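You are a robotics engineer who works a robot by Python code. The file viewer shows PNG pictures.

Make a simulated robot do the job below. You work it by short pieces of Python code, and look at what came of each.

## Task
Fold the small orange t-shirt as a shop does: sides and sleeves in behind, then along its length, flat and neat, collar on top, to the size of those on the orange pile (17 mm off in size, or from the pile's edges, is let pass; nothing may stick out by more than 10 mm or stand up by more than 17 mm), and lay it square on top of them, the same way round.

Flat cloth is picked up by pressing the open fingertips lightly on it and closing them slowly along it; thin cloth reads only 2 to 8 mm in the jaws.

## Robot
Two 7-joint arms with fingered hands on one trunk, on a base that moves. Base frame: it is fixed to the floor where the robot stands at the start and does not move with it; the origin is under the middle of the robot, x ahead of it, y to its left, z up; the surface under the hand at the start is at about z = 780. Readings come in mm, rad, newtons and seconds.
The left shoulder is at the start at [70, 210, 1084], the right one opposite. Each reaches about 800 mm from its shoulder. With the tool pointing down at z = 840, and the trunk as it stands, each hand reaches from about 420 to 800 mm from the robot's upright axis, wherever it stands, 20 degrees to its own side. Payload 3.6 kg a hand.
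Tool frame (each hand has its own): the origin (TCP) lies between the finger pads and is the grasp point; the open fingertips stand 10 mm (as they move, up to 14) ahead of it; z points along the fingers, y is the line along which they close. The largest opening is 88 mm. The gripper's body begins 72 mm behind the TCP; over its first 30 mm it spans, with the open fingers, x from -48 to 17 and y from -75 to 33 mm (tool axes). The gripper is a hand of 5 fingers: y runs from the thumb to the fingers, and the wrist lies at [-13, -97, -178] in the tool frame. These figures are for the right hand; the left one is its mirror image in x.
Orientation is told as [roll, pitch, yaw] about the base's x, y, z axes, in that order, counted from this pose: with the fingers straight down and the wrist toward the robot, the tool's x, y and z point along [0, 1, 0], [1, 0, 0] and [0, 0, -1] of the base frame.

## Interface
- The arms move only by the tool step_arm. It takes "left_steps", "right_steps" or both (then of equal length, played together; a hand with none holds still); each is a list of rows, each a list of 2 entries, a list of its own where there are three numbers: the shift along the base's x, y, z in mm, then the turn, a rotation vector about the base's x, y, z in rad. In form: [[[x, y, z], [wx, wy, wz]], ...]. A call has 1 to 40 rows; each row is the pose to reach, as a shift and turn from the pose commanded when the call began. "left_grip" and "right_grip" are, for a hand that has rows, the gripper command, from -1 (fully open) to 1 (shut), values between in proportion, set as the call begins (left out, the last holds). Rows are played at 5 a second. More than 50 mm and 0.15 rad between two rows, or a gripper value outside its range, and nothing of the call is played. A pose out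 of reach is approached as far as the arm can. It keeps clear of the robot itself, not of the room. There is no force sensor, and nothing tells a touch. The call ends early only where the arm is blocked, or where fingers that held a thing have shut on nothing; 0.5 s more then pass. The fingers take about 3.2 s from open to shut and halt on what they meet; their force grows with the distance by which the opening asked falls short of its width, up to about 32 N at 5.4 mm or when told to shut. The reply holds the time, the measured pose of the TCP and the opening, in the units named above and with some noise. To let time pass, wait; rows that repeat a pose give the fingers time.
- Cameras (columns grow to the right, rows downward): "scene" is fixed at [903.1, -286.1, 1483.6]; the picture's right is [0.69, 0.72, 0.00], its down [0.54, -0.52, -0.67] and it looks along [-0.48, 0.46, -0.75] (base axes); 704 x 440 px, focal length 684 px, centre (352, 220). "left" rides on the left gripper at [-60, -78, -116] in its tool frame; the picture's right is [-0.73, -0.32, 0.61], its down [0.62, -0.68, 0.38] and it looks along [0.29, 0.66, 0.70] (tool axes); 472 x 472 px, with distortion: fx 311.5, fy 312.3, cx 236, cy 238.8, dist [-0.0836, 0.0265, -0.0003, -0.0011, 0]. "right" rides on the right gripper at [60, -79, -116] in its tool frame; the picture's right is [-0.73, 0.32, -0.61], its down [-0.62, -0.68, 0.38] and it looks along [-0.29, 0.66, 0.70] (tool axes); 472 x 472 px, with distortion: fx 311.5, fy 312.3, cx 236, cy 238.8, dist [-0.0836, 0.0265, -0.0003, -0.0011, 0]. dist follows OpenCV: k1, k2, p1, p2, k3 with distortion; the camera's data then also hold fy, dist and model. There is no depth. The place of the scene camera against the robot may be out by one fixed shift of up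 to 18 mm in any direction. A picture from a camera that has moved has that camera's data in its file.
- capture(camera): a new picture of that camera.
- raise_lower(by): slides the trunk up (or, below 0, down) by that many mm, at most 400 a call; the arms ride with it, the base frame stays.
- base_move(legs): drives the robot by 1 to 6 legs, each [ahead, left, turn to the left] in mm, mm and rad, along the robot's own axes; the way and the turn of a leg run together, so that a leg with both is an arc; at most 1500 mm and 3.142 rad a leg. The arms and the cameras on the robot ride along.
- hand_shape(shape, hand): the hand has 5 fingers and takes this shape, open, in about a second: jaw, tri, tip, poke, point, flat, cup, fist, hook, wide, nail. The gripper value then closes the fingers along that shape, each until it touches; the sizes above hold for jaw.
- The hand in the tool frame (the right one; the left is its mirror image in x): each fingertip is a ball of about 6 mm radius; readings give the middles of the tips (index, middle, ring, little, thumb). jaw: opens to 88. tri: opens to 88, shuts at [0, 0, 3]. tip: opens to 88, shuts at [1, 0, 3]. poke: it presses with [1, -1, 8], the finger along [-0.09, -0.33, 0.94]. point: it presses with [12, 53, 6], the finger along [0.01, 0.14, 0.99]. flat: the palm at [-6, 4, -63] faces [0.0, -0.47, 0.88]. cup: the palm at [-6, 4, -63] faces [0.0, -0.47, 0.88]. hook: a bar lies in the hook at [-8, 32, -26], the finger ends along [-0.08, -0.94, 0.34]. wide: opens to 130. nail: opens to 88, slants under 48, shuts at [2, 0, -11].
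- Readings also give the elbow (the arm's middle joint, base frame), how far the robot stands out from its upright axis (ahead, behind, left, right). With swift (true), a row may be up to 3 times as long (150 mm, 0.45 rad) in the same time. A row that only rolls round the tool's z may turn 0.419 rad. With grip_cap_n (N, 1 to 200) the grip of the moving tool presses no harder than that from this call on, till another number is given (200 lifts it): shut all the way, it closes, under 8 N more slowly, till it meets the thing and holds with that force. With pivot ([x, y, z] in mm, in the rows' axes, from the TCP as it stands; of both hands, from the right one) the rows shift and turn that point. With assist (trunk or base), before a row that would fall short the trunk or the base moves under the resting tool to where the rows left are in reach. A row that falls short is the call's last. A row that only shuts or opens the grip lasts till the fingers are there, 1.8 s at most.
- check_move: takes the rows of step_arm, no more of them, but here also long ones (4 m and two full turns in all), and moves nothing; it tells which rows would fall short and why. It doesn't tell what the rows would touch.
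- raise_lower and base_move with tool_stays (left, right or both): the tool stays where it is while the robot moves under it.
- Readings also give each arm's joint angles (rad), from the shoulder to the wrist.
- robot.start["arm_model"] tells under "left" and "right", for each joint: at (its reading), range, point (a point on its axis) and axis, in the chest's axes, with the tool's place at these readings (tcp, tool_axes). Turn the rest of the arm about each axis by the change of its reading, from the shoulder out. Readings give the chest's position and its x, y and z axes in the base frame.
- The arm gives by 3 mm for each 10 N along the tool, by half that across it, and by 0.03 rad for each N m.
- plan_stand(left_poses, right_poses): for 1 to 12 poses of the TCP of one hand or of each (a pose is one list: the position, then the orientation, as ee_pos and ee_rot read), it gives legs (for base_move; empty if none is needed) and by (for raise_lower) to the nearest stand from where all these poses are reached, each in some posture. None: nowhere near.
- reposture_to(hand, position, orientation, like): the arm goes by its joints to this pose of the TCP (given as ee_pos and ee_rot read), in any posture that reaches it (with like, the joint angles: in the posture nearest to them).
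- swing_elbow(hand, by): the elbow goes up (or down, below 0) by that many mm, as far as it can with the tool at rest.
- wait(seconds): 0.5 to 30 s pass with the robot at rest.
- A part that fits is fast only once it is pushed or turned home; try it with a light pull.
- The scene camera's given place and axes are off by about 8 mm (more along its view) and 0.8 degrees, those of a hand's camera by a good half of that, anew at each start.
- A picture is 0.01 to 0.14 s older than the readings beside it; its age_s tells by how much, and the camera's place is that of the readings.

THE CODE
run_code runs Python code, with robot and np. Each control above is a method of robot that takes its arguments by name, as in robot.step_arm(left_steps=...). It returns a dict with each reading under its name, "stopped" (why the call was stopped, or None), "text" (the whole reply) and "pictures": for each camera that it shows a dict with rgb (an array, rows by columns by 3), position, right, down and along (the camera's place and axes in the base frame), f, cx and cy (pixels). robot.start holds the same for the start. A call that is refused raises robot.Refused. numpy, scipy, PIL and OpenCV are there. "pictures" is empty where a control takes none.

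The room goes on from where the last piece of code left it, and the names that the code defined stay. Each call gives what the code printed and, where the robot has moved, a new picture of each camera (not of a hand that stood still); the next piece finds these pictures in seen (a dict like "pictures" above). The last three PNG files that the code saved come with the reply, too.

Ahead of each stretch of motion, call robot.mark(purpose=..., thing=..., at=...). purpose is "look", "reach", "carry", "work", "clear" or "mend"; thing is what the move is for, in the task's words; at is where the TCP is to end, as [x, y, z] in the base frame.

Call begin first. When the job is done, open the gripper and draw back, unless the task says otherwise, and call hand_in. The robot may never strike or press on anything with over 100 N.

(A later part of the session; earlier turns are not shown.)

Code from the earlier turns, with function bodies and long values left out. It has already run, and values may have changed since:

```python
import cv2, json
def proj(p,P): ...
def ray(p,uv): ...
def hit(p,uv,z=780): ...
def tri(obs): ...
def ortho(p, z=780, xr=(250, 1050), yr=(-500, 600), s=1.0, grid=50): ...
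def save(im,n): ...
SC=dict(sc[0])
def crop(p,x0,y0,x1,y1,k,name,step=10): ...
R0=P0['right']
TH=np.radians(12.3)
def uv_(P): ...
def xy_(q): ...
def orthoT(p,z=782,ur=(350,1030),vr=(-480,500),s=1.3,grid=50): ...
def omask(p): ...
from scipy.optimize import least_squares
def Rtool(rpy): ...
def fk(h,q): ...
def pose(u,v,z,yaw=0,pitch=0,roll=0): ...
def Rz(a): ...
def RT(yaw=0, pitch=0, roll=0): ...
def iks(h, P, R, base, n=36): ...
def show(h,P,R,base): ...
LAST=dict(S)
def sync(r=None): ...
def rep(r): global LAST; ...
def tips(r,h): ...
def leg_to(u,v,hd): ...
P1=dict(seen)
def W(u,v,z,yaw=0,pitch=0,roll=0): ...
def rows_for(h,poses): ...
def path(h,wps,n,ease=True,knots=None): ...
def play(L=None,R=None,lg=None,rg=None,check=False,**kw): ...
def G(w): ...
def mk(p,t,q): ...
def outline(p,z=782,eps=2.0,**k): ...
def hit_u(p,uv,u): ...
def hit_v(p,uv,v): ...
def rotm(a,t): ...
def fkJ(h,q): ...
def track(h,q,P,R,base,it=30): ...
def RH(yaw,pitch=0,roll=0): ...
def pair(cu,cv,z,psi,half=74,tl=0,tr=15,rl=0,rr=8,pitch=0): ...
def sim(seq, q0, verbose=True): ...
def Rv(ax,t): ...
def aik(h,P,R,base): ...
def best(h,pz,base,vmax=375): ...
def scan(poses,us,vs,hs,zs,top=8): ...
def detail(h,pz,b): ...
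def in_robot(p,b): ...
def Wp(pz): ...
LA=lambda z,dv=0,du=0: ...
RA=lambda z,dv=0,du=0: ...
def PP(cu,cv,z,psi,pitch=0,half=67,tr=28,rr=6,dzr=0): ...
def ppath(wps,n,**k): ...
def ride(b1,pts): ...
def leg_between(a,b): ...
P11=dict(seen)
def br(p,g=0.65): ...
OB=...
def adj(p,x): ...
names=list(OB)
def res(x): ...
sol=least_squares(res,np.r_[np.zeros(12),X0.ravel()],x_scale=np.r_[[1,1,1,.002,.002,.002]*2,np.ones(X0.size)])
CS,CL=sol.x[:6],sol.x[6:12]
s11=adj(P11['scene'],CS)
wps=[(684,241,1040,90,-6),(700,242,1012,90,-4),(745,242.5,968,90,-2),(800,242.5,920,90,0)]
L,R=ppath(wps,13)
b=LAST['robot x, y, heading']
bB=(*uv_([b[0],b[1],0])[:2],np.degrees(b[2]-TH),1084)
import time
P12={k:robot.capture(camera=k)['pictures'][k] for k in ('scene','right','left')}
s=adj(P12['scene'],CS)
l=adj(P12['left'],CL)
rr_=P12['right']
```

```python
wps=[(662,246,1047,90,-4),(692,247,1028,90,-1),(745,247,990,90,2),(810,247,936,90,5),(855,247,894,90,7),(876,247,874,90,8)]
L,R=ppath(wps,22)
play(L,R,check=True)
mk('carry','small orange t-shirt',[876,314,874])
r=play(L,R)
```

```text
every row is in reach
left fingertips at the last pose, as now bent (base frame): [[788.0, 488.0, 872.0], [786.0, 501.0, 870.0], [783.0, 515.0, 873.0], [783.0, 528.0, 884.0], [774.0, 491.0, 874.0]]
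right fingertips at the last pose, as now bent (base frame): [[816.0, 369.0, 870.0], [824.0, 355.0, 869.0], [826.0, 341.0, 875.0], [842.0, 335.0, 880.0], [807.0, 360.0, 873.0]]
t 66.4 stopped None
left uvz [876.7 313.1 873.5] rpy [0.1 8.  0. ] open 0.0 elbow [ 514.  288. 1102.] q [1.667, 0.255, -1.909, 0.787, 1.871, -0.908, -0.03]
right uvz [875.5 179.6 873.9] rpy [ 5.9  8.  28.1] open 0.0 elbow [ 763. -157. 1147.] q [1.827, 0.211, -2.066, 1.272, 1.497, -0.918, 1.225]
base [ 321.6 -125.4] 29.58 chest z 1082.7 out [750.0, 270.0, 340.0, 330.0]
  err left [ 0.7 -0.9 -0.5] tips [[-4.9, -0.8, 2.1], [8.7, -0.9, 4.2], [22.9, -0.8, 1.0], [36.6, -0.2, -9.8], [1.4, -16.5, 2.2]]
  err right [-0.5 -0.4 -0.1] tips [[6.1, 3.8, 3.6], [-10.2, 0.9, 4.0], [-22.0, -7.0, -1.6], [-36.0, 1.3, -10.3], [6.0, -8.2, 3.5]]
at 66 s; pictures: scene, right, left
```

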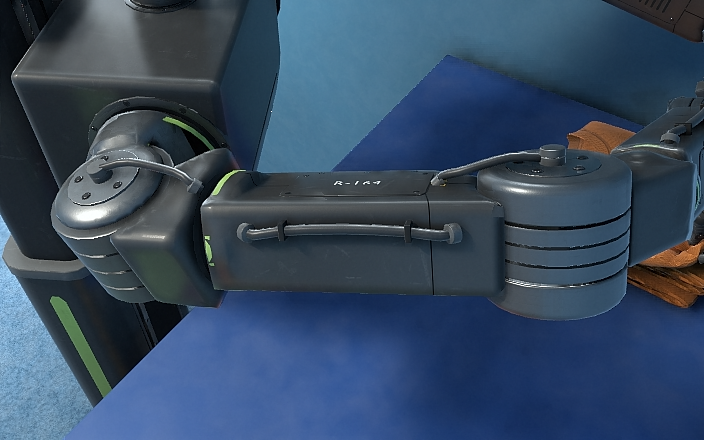

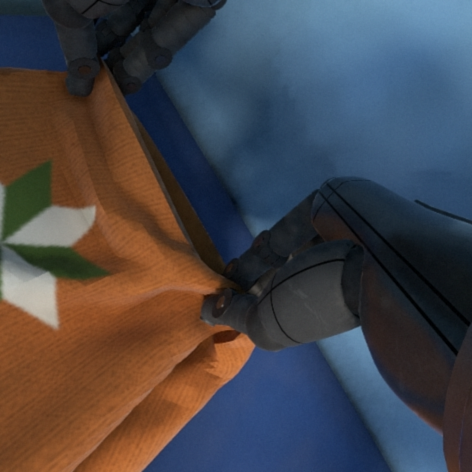

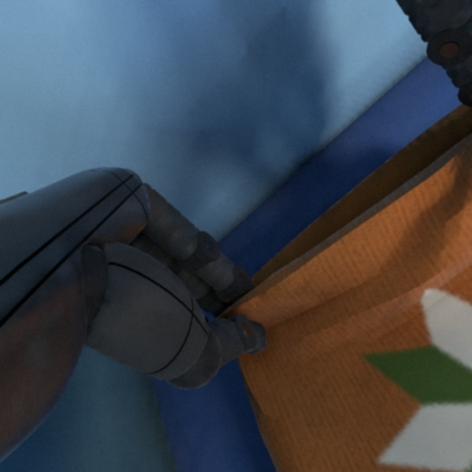

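```python
P13=dict(seen)
l=adj(P13['left'],CL); rr_=P13['right']
for n,o in [('star far white tip',[(l,(427,290)),(rr_,(95,206))]),('green far-left tip',[(l,(363,356)),(rr_,(49,160))])]:
    X,e=tri(o); print(n,uv_(X).round(0),e)
def pilebox(im,ur,vr,s):
    pts=[(681,186),(692,237),(681,287),(704,331),(900,331),(903,240),(900,152),(704,152)]
    a=np.array([[(vr[1]-v)*s,(ur[1]-u)*s] for u,v in pts],np.int32); im=im.copy(); cv2.polylines(im,[a],True,(0,255,0),1); return im
ur,vr=(640,960),(80,400)
save(pilebox(orthoT(br(rr_),z=858,ur=ur,vr=vr,s=3,grid=20),ur,vr,3),'a.png')
save(pilebox(orthoT(br(l),z=858,ur=ur,vr=vr,s=3,grid=20),ur,vr,3),'b.png')
crop(br(P13['scene']),550,100,704,320,5,'c.png')
```

```text
star far white tip [836. 244. 876.] [array([-2.6, -6.5]), array([-5.8,  0.4])]
green far-left tip [831. 277. 864.] [array([-1.7, -6.6]), array([-6.1, -0.4])]
at 66 s; pictures: a.png, b.png, c.png
```

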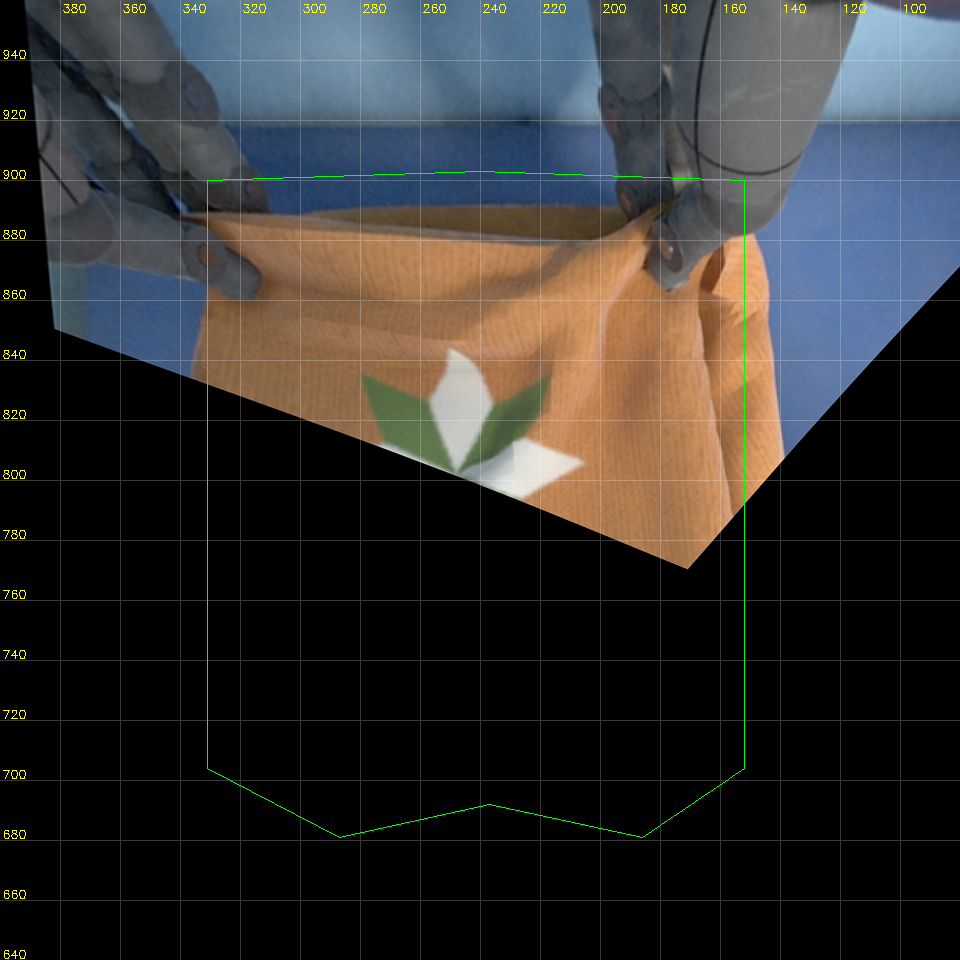

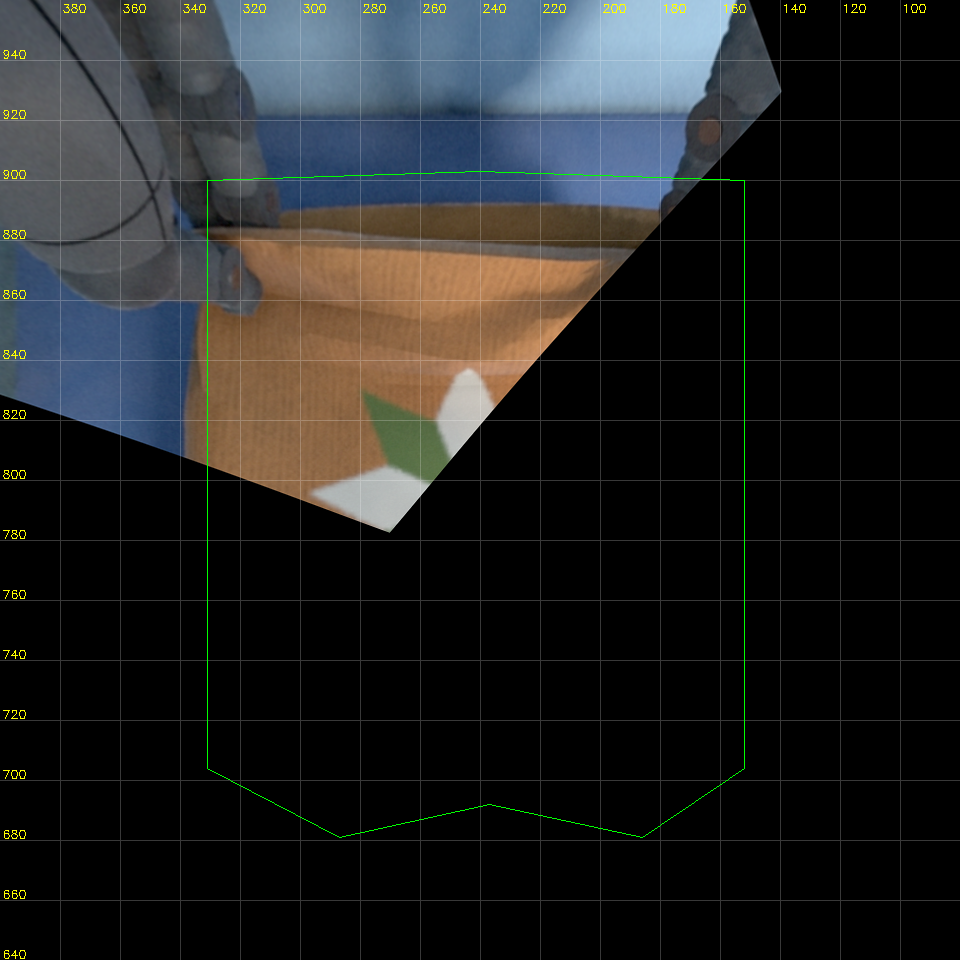

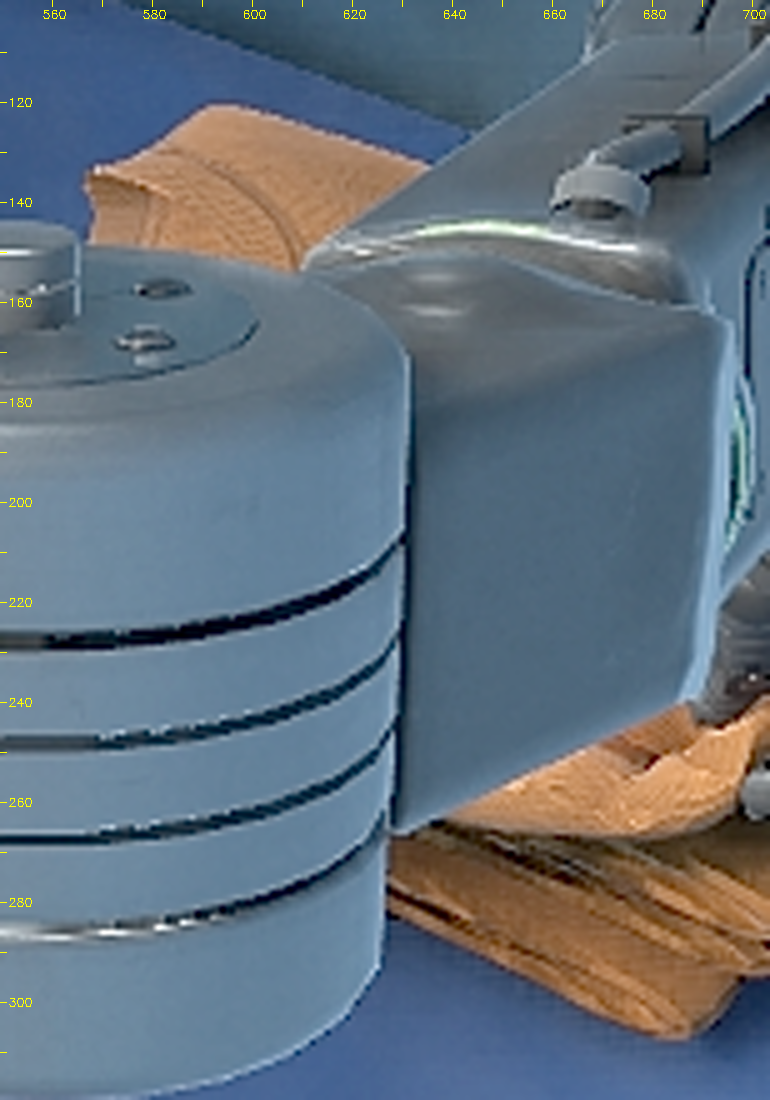

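```python
print(uv_(hit(adj(P13['scene'],CS),[[567,135],[593,121]],858)).round(0))
L,R=ppath([(898,241,869,90,2)],5)
play(L,R,check=True)
mk('carry','small orange t-shirt',[898,308,869])
r=play(L,R)
P14={k:robot.capture(camera=k)['pictures'][k] for k in ('scene','right','left')}
save(pilebox(orthoT(br(P14['right']),z=858,ur=ur,vr=vr,s=3,grid=20),ur,vr,3),'a.png')
save(pilebox(orthoT(br(adj(P14['scene'],CS)),z=858,ur=ur,vr=vr,s=3,grid=20),ur,vr,3),'b.png')
```

```text
[[663. 291. 858.]
 [682. 340. 858.]]
every row is in reach
left fingertips at the last pose, as now bent (base frame): [[811.0, 486.0, 867.0], [809.0, 500.0, 865.0], [806.0, 514.0, 868.0], [805.0, 527.0, 879.0], [796.0, 489.0, 867.0]]
right fingertips at the last pose, as now bent (base frame): [[839.0, 368.0, 866.0], [847.0, 354.0, 864.0], [849.0, 339.0, 869.0], [865.0, 333.0, 875.0], [829.0, 360.0, 867.0]]
t 68.4 stopped None
left uvz [898.  307.5 869.3] rpy [-0.1  2.2 -0.2] open 0.0 elbow [ 517.  285. 1093.] q [1.634, 0.244, -1.885, 0.778, 1.845, -0.796, -0.026]
right uvz [896.8 173.5 869. ] rpy [ 6.1  2.2 28.1] open 0.0 elbow [ 768. -168. 1146.] q [1.829, 0.248, -2.107, 1.318, 1.354, -0.838, 1.321]
base [ 321.6 -125.4] 29.58 chest z 1082.7 out [760.0, 270.0, 330.0, 340.0]
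  err left [ 0.  -0.5  0.3] tips [[-4.9, -0.8, 2.1], [8.7, -0.9, 4.2], [22.9, -0.8, 1.0], [36.6, -0.2, -9.8], [1.6, -15.6, 1.9]]
  err right [-1.2 -0.5  0. ] tips [[6.1, 3.8, 3.6], [-10.2, 0.9, 4.0], [-22.0, -7.0, -1.6], [-36.0, 1.3, -10.3], [6.0, -8.2, 3.5]]
at 68 s; pictures: scene, right, left, a.png, b.png
```

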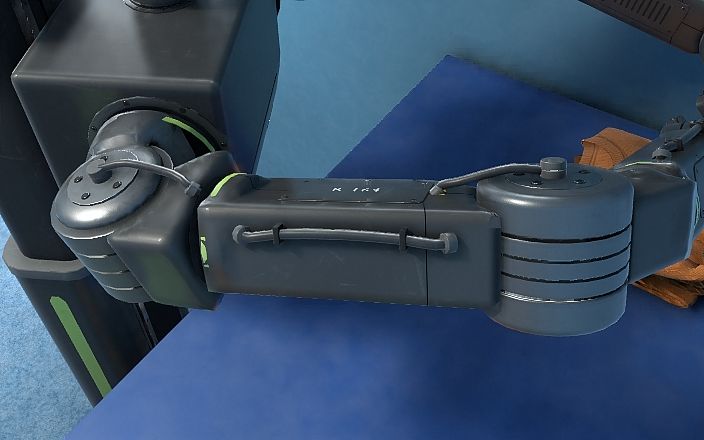

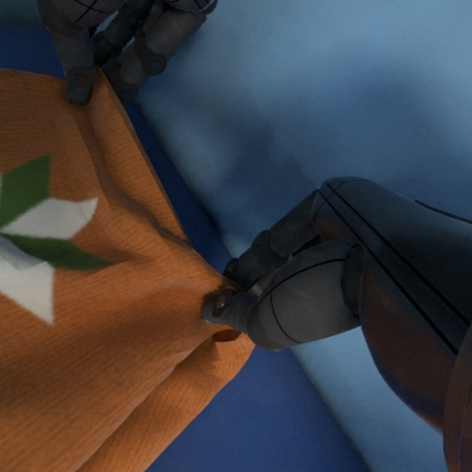

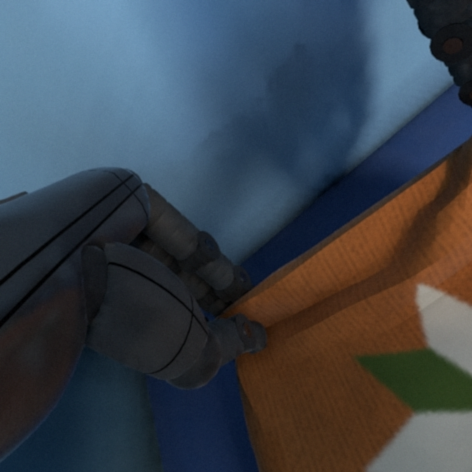

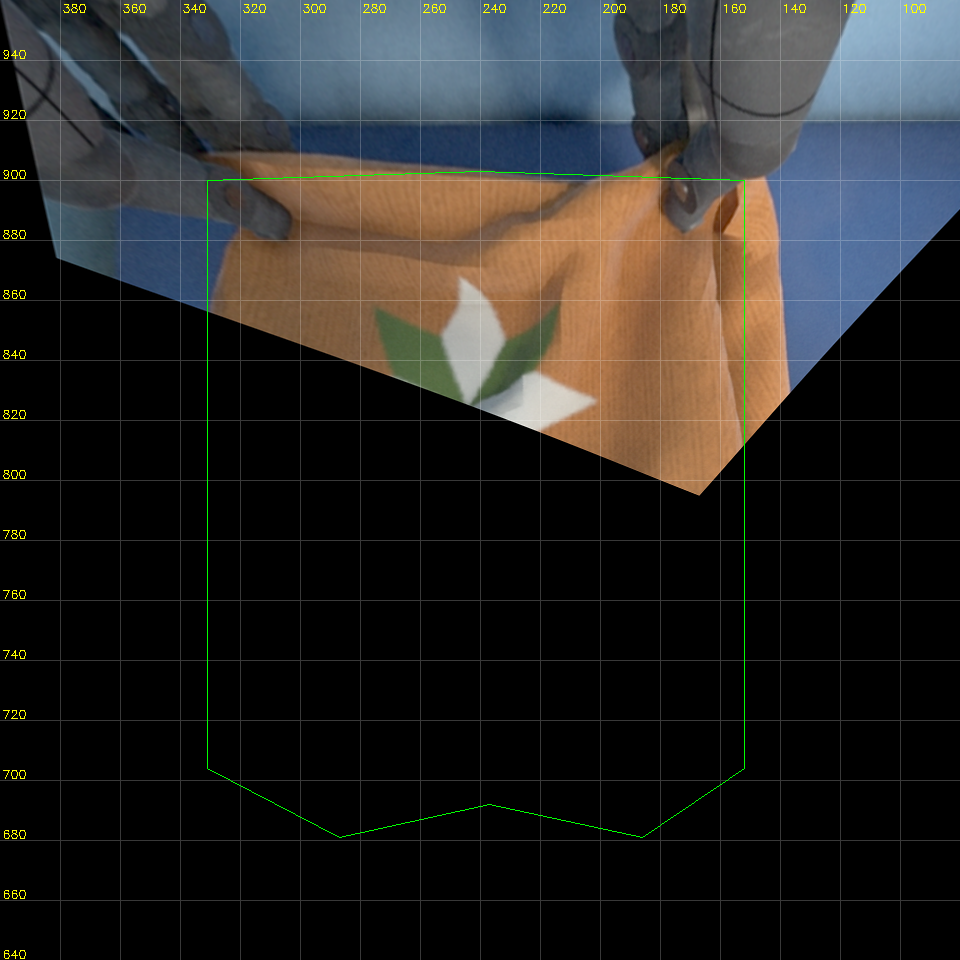

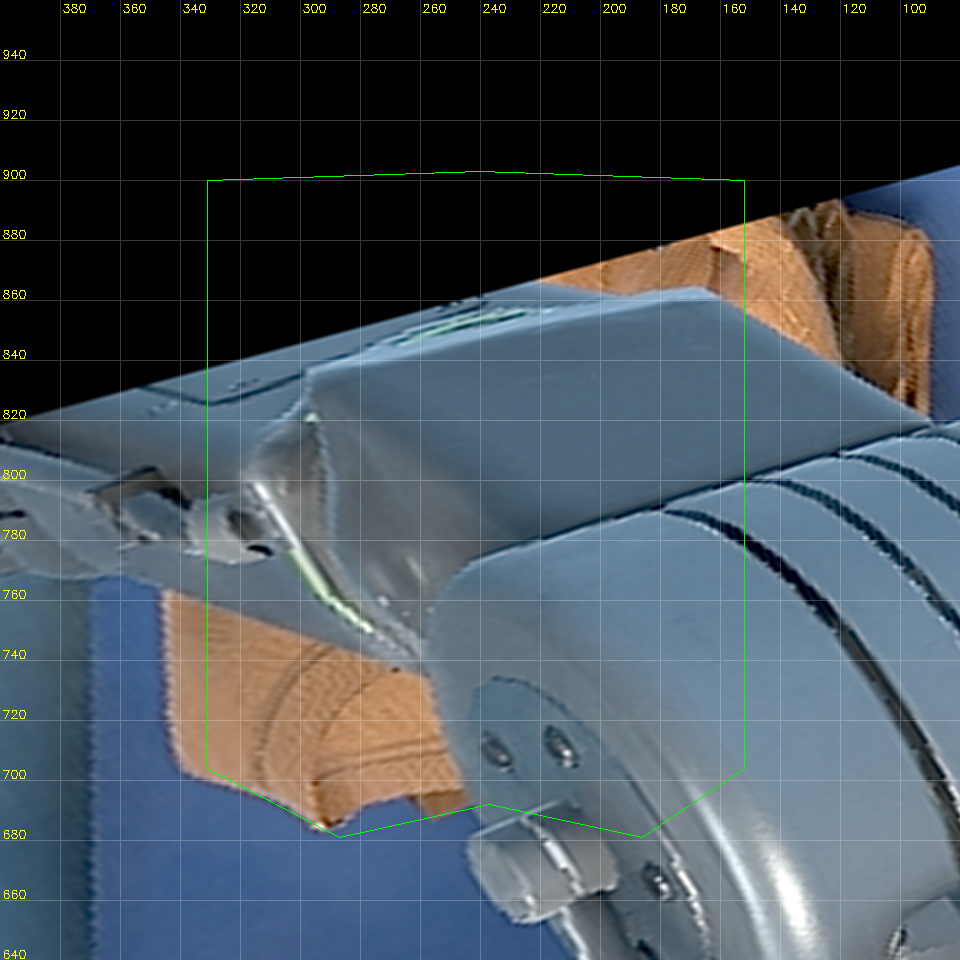

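```python
mk('clear','small orange t-shirt',[904,176,876])
R=path('right',[W(905,177,877,28,2,6)],8)
r=play(None,R,None,G(42))
P15={k:robot.capture(camera=k)['pictures'][k] for k in ('scene','right','left')}
save(pilebox(orthoT(br(P15['right']),z=858,ur=ur,vr=vr,s=3,grid=20),ur,vr,3),'a.png')
crop(br(P15['right']),0,150,330,472,3,'b.png')
```

```text
t 71.1 stopped None
left uvz [898.  307.6 869.3] rpy [-0.1  2.2 -0.2] open 0.0 elbow [ 517.  285. 1093.] q [1.635, 0.244, -1.885, 0.778, 1.845, -0.796, -0.026]
right uvz [904.5 176.1 877.1] rpy [ 6.   2.2 28.1] open 42.3 elbow [ 767. -166. 1146.] q [1.827, 0.243, -2.089, 1.278, 1.384, -0.848, 1.271]
base [ 321.6 -125.4] 29.58 chest z 1082.7 out [760.0, 270.0, 330.0, 340.0]
  err left [ 0.  -0.4  0.3] tips [[-4.9, -0.8, 2.1], [8.7, -0.9, 4.2], [22.9, -0.8, 1.0], [36.6, -0.2, -9.8], [1.6, -15.6, 1.9]]
  err right [-0.5 -0.9  0.1] tips [[5.1, 26.8, 3.3], [-10.0, 27.3, 3.2], [-23.5, 27.1, 0.2], [-35.9, 29.2, -11.2], [-0.3, -28.5, 1.0]]
at 71 s; pictures: scene, right, a.png, b.png
```

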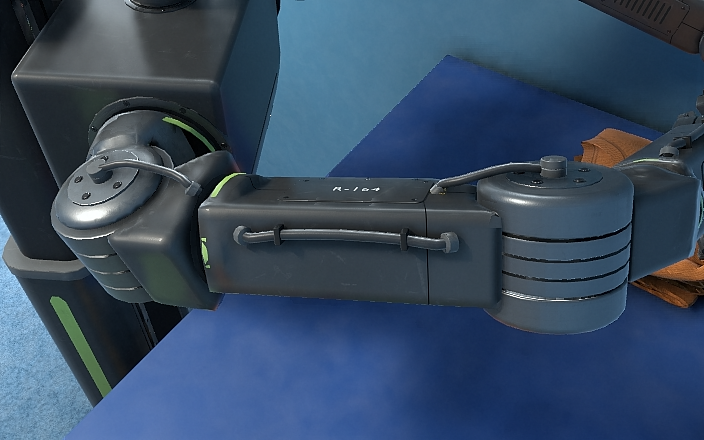

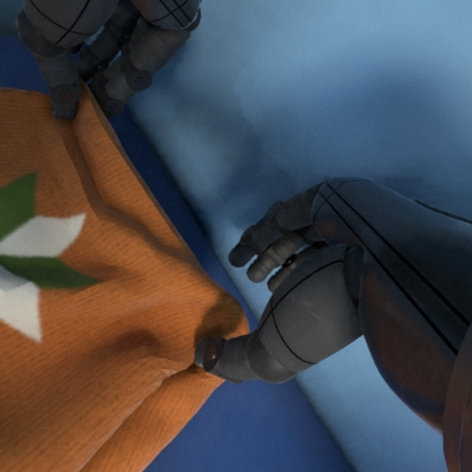

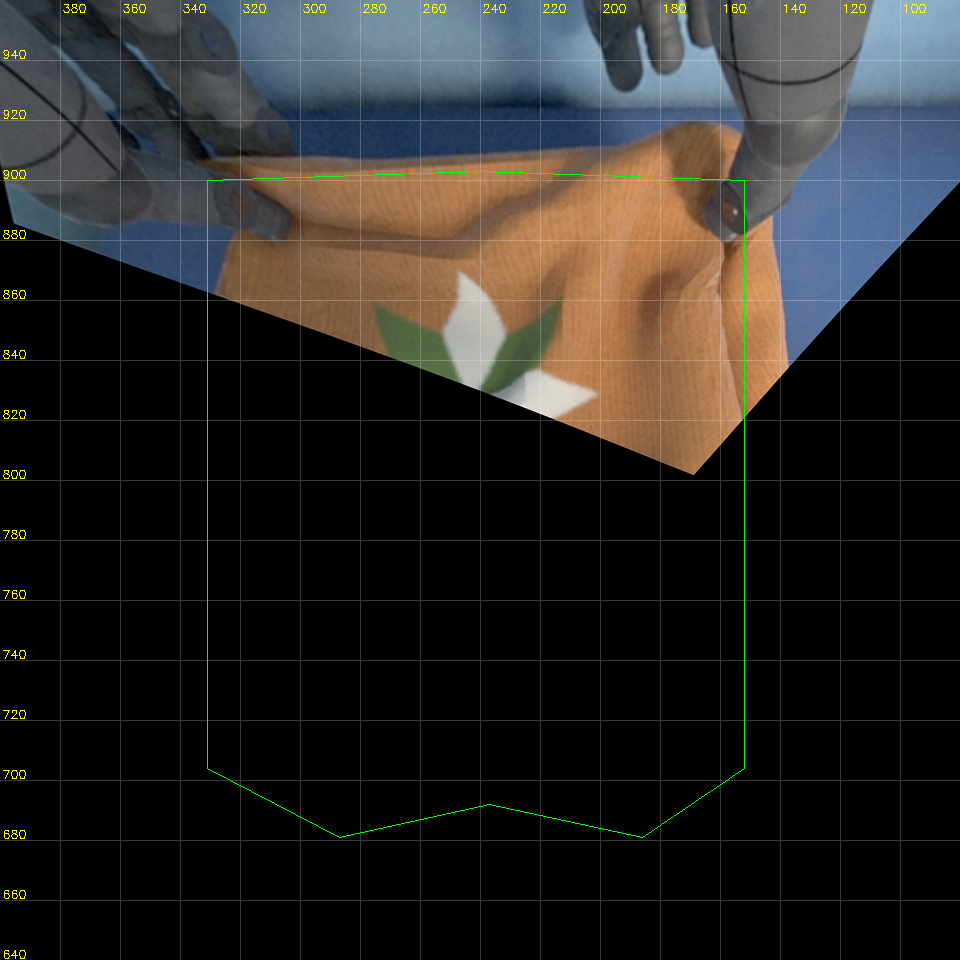

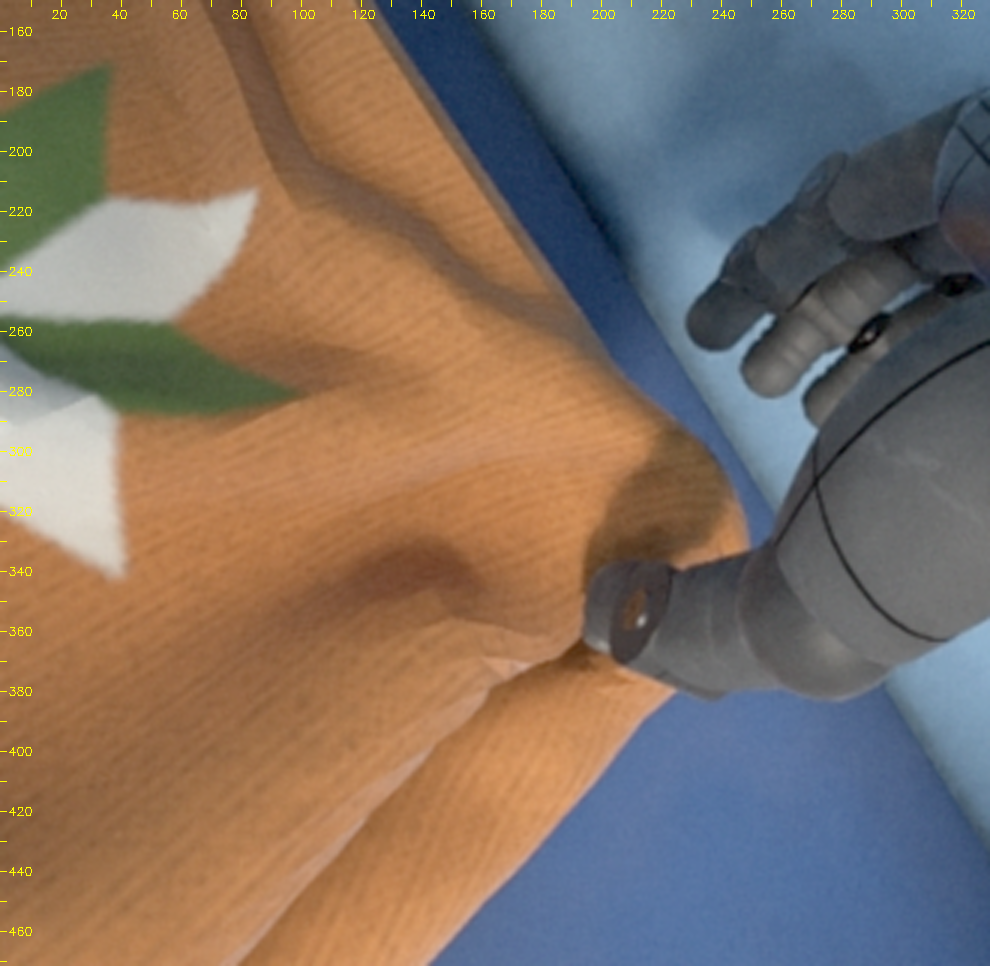

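```python
R=path('right',[W(895,168,915,30,0,5),W(800,110,935,38,-3,2),W(690,70,925,45,-5,0)],12)
play(None,R,check=True)
mk('clear','small orange t-shirt',[690,70,925])
r=play(None,R)
P16={k:robot.capture(camera=k)['pictures'][k] for k in ('scene','right','left')}
save(pilebox(orthoT(br(P16['right']),z=850,ur=ur,vr=vr,s=3,grid=20),ur,vr,3),'a.png')
save(pilebox(orthoT(br(adj(P16['scene'],CS)),z=850,ur=ur,vr=vr,s=3,grid=20),ur,vr,3),'b.png')
crop(br(P16['scene'],0.8),510,90,704,320,5,'c.png')
```

```text
every row is in reach
right fingertips at the last pose, as now bent (base frame): [[669.0, 240.0, 924.0], [682.0, 232.0, 924.0], [693.0, 225.0, 927.0], [704.0, 219.0, 939.0], [644.0, 191.0, 921.0]]
t 74.2 stopped None
left uvz [897.8 307.2 868.6] rpy [-0.1  2.2 -0.2] open 0.0 elbow [ 517.  285. 1093.] q [1.632, 0.243, -1.885, 0.775, 1.845, -0.796, -0.028]
right uvz [689.6  69.5 925.2] rpy [-0.1 -5.1 45.2] open 42.3 elbow [ 752. -240. 1233.] q [2.161, 0.433, -2.073, 2.354, 0.99, -1.119, 1.855]
base [ 321.6 -125.4] 29.58 chest z 1083.3 out [760.0, 270.0, 330.0, 390.0]
  err left [-0.2 -0.8 -0.4] tips [[-4.9, -0.8, 2.1], [8.7, -0.9, 4.2], [22.9, -0.8, 1.0], [36.6, -0.2, -9.8], [1.6, -15.6, 1.9]]
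  err right [-0.4 -0.5  0.2] tips [[5.1, 26.8, 3.3], [-10.0, 27.3, 3.2], [-23.5, 27.1, 0.2], [-35.9, 29.2, -11.2], [-0.3, -28.5, 1.0]]
at 74 s; pictures: scene, right, a.png, b.png, c.png
```

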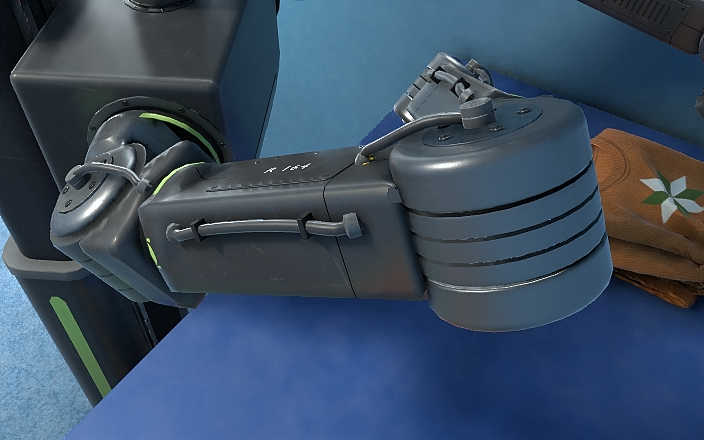

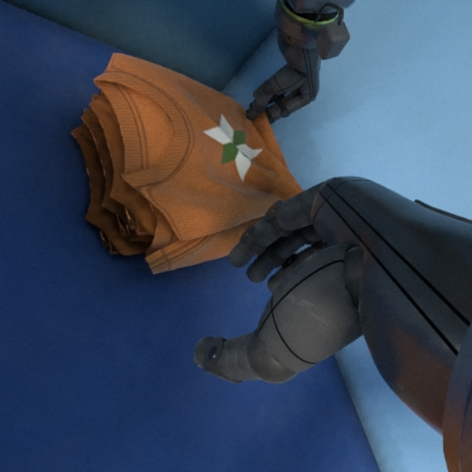

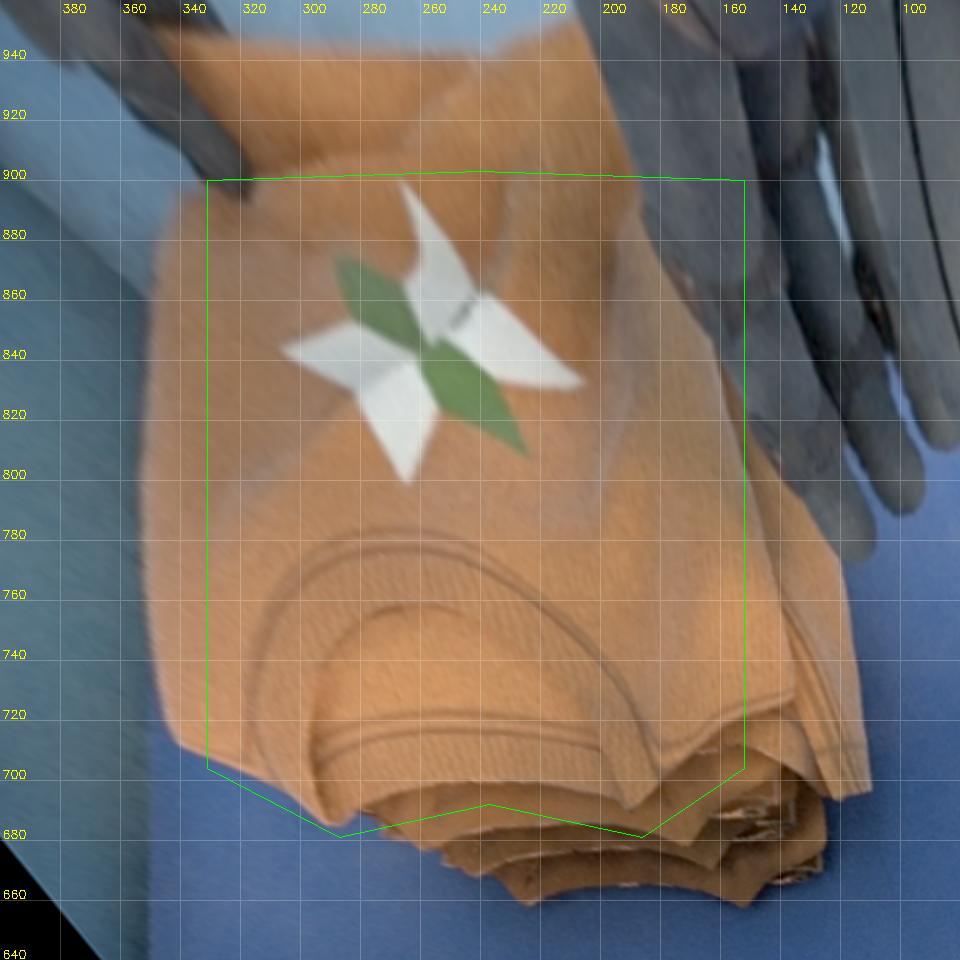

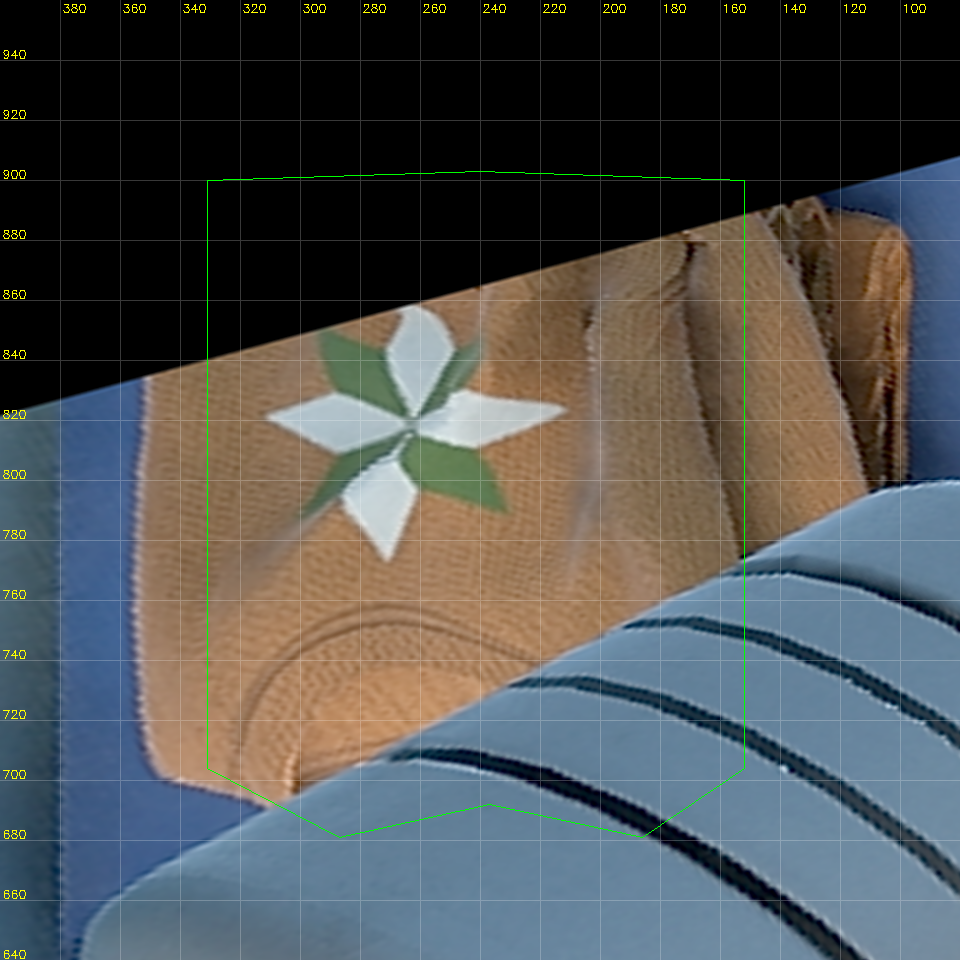

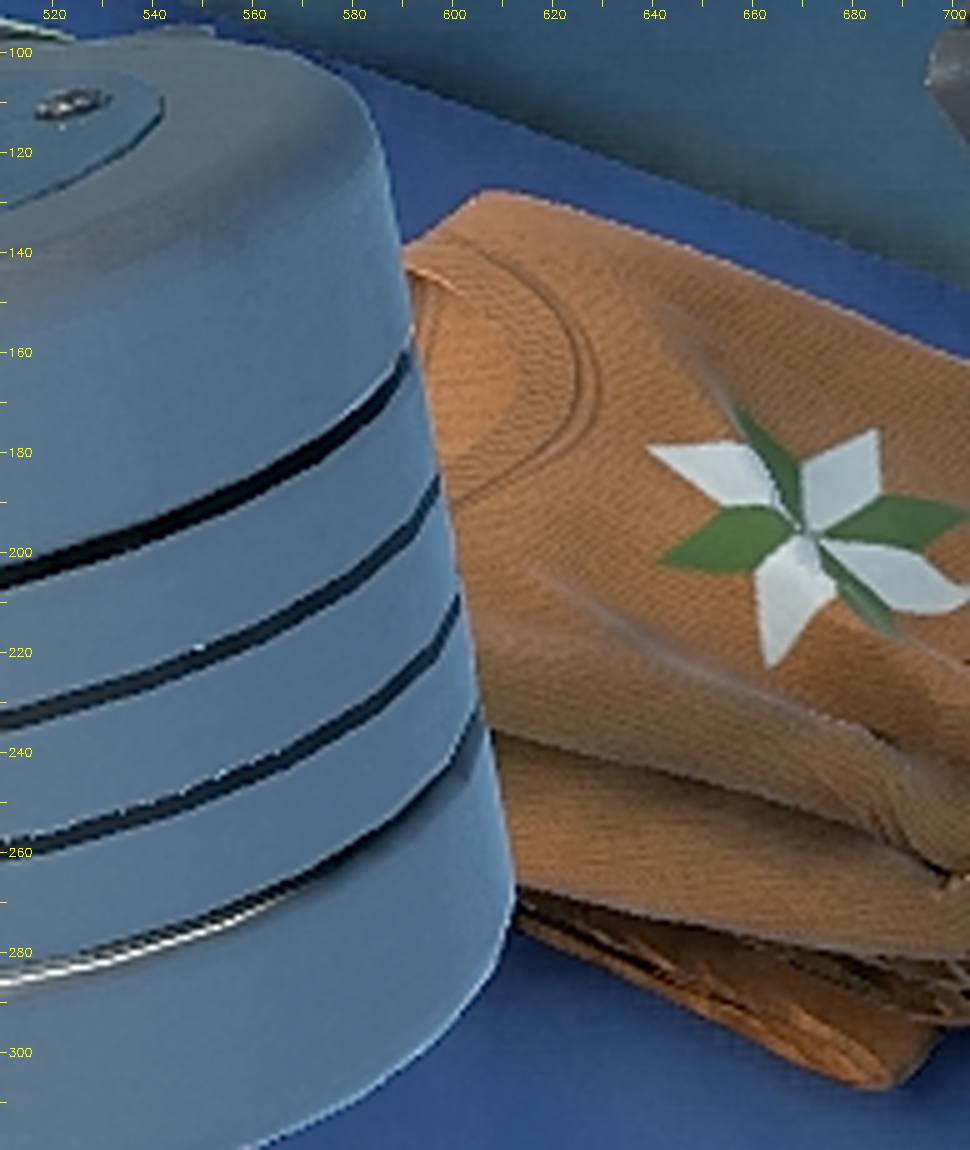

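```python
crop(br(P16['right']),55,40,315,290,4,'a.png')
crop(br(P16['right']),60,150,220,285,7,'b.png')
rr_=P16['right']
PX={n:X for n,X in zip(names,sol.x[12:].reshape(-1,3))}
for n in ('p_rtip','p_ltip','p_brtip'): print(n,proj(rr_,PX[n]).round(1))
print('left tips',proj(rr_,xy_(tips(LAST,'left'))).round(1))
```

```text
p_rtip [101.8 192.3]
p_ltip [81.8 96.5]
p_brtip [ 76.5 215.5]
left tips [[260.  118.4]
 [255.3 111.6]
 [253.4 102.1]
 [255.8  89.2]
 [251.2 111.1]]
at 74 s; pictures: a.png, b.png
```

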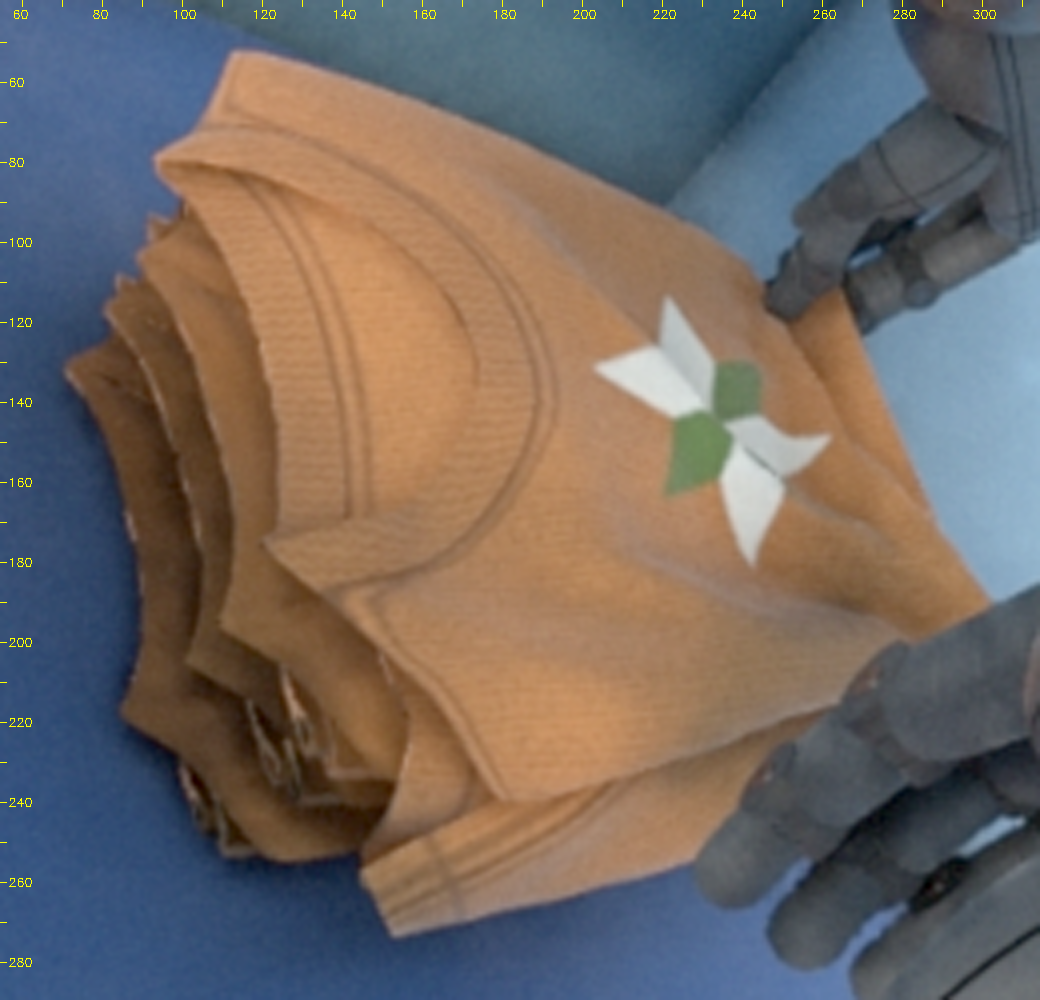

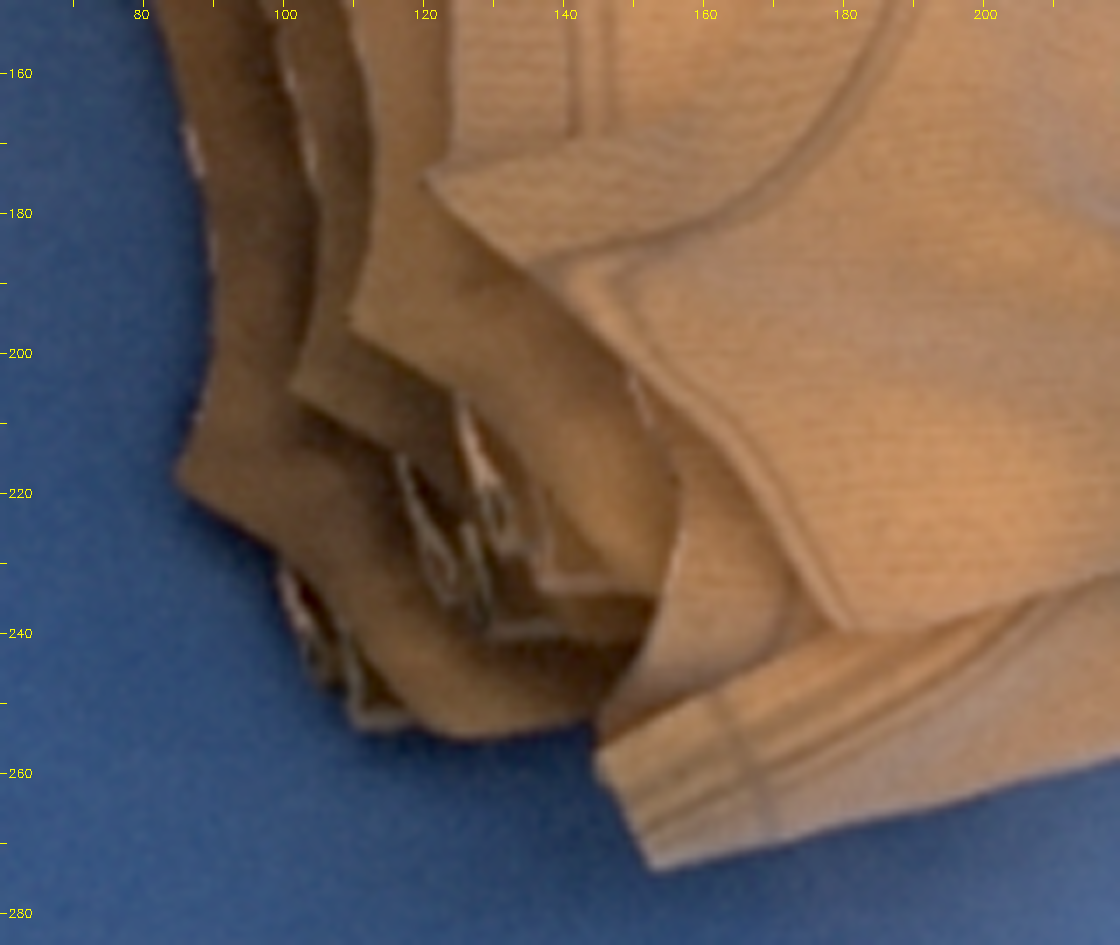

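```python
R16=P16['right']
OB2=dict(OB)
OB2['p_rtip']=OB['p_rtip']+[('r',R16,(110,196))]
OB2['p_ltip']=OB['p_ltip']+[('r',R16,(89.5,104))]
OB2['p_brtip']=OB['p_brtip']+[('r',R16,(85,218))]
OB2['armpit']=OB['armpit']+[('r',R0,(74,53)),('r',P1['right'],(52,101))]
OB2['hemfar']=[('r',R0,(203,143)),('r',P1['right'],(187.5,215.5))]
OB2['hemnear']=[('r',R0,(146,296)),('r',P1['right'],(51,430))]
OB2['w1']=[('l',P13['left'],(427,290)),('r',P13['right'],(95,206))]
OB2['g1']=[('l',P13['left'],(363,356)),('r',P13['right'],(49,160))]
OB2['s12']=[('l',P12['left'],(464,332)),('r',P12['right'],(66,278))]
OB2['t_l']=[('s',SC,(638.5,179)),('r',R16,(221.5,113.5))]
OB2['t_r']=[('s',SC,(663.5,223)),('r',R16,(242.5,181))]
OB2['t_n']=[('s',SC,(638.5,179)),('r',R16,(203,131.5))]
OB2['t_l']=[('s',SC,(685,175.5)),('r',R16,(221.5,113.5))]
OB2['t_g']=[('s',SC,(641,202.5)),('r',R16,(221,163))]
names2=list(OB2); X0=np.array([tri([(p,u) for _,p,u in OB2[n]])[0] for n in names2])
def res2(x):
    cs={'s':x[:6],'l':x[6:12],'r':x[12:18]}; X=x[18:].reshape(-1,3); r=[]
    for n,Xi in zip(names2,X):
        for k,p,u in OB2[n]: r+=list((proj(adj(p,cs[k]),Xi)-np.array(u))/0.8)
        if n in('farcollar','nearcollar','star','armpit','hemfar','hemnear'): r.append((Xi[2]-783)/1.5)
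    r+=list(x[:3]/8)+list(x[3:6]/0.01)+list(x[6:9]/3)+list(x[9:12]/0.006)+list(x[12:15]/3)+list(x[15:18]/0.006)
    return np.array(r)
sol2=least_squares(res2,np.r_[np.zeros(18),X0.ravel()],x_scale=np.r_[[1,1,1,.002,.002,.002]*3,np.ones(X0.size)],loss='soft_l1')
print('rms',np.sqrt(np.mean(sol2.fun**2)),sol2.x[:18].round(4))
CS,CL,CR=sol2.x[:6],sol2.x[6:12],sol2.x[12:18]
cs={'s':CS,'l':CL,'r':CR}
for n,X in zip(names2,sol2.x[18:].reshape(-1,3)): print(n,uv_(X).round(1),[np.round(proj(adj(p,cs[k]),X)-np.array(u),1).tolist() for k,p,u in OB2[n]])
ra=adj(R16,CR); sa=adj(SC,CS)
for n,o in [('left shoulder',[(sa,(606,128)),(ra,(113,52))]),('left collar tip',[(sa,(577,143)),(ra,(93,79))])]:
    X,e=tri(o); print(n,uv_(X).round(0),e)
for z in (830,845,860): print(z,uv_(hit(ra,[[120,175],[180,239],[145,257],[152,273],[228,255],[113,52]],z)).round(0).tolist())
```

```text
rms 0.5218784211417432 [ 3.015  -3.2074  4.0582  0.     -0.0012  0.      0.1653 -2.7041  6.619
 -0.0017 -0.0034  0.0054 -1.1593 -2.4313 -4.7025  0.0029 -0.0008  0.0038]
farcollar [740.6  93.  782.5] [[-0.2, -0.5], [0.2, 0.3], [-0.2, -0.4], [0.0, -0.1]]
nearcollar [632.1  91.9 783.2] [[0.4, -0.1], [0.5, 0.0]]
star [686.1 -52.9 783.4] [[0.2, 0.1], [-0.1, 0.0], [0.3, 0.2]]
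armpit [855.3 -97.1 783.4] [[-0.0, 0.8], [-0.7, 0.2], [0.2, -0.1], [0.4, -0.4], [-0.1, 0.7]]
p_rtip [685.3 188.  831.4] [[-0.7, -0.1], [-0.1, 1.1], [-0.0, -0.2], [-0.2, -1.1], [-0.1, 0.0]]
p_ltip [684.8 288.6 830.9] [[-0.1, 0.1], [0.3, -0.4], [-0.1, -0.5]]
p_brtip [679.1 191.3 788.7] [[-0.5, 0.2], [-0.1, -0.0], [-0.4, 0.4], [-0.4, -0.7], [-0.3, 0.2]]
p_star [825.3 239.3 836. ] [[1.2, 0.2], [0.2, -0.4], [0.2, 0.9]]
star8 [738.3 -56.6 795.6] [[0.1, -0.1], [0.1, 0.0]]
star4 [741.2 -56.7 797.1] [[-0.3, 0.1], [-0.2, -0.0]]
star7 [754.5 -56.1 796.9] [[0.2, -0.2], [0.2, -0.0]]
hemfar [ 854.  -357.2  783.1] [[-0.9, -0.4], [0.5, 0.5]]
hemnear [ 522.4 -357.5  782.7] [[1.2, 0.1], [-0.5, -0.2]]
w1 [837.3 247.7 875.7] [[-0.0, -0.1], [-0.2, 0.0]]
g1 [831.5 280.1 866.4] [[0.1, 0.5], [0.6, -0.0]]
s12 [ 651.3  236.8 1001.7] [[-0.0, -0.1], [-0.2, 0.1]]
t_l [825.  294.2 864.3] [[-0.0, 0.0], [0.0, -0.0]]
t_r [827.2 206.7 855.1] [[-0.2, 0.3], [0.1, -0.3]]
t_n [777.8 249.7 868.5] [[-0.0, 0.1], [0.0, -0.1]]
t_g [793.5 217.8 862.8] [[0.1, -0.2], [-0.1, 0.2]]
left shoulder [706. 339. 857.] [array([ 0.1, -0.5]), array([0. , 0.8])]
left collar tip [683. 296. 850.] [array([ 0.4, -1.3]), array([-0.1,  2.1])]
830 [[699.0, 212.0, 830.0], [742.0, 149.0, 830.0], [704.0, 134.0, 830.0], [706.0, 120.0, 830.0], [794.0, 131.0, 830.0], [725.0, 383.0, 830.0]]
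845 [[691.0, 200.0, 845.0], [731.0, 142.0, 845.0], [695.0, 128.0, 845.0], [697.0, 115.0, 845.0], [778.0, 125.0, 845.0], [715.0, 359.0, 845.0]]
860 [[682.0, 188.0, 860.0], [719.0, 135.0, 860.0], [686.0, 122.0, 860.0], [688.0, 110.0, 860.0], [763.0, 119.0, 860.0], [704.0, 335.0, 860.0]]
at 74 s; pictures: none, as the robot has not moved
```

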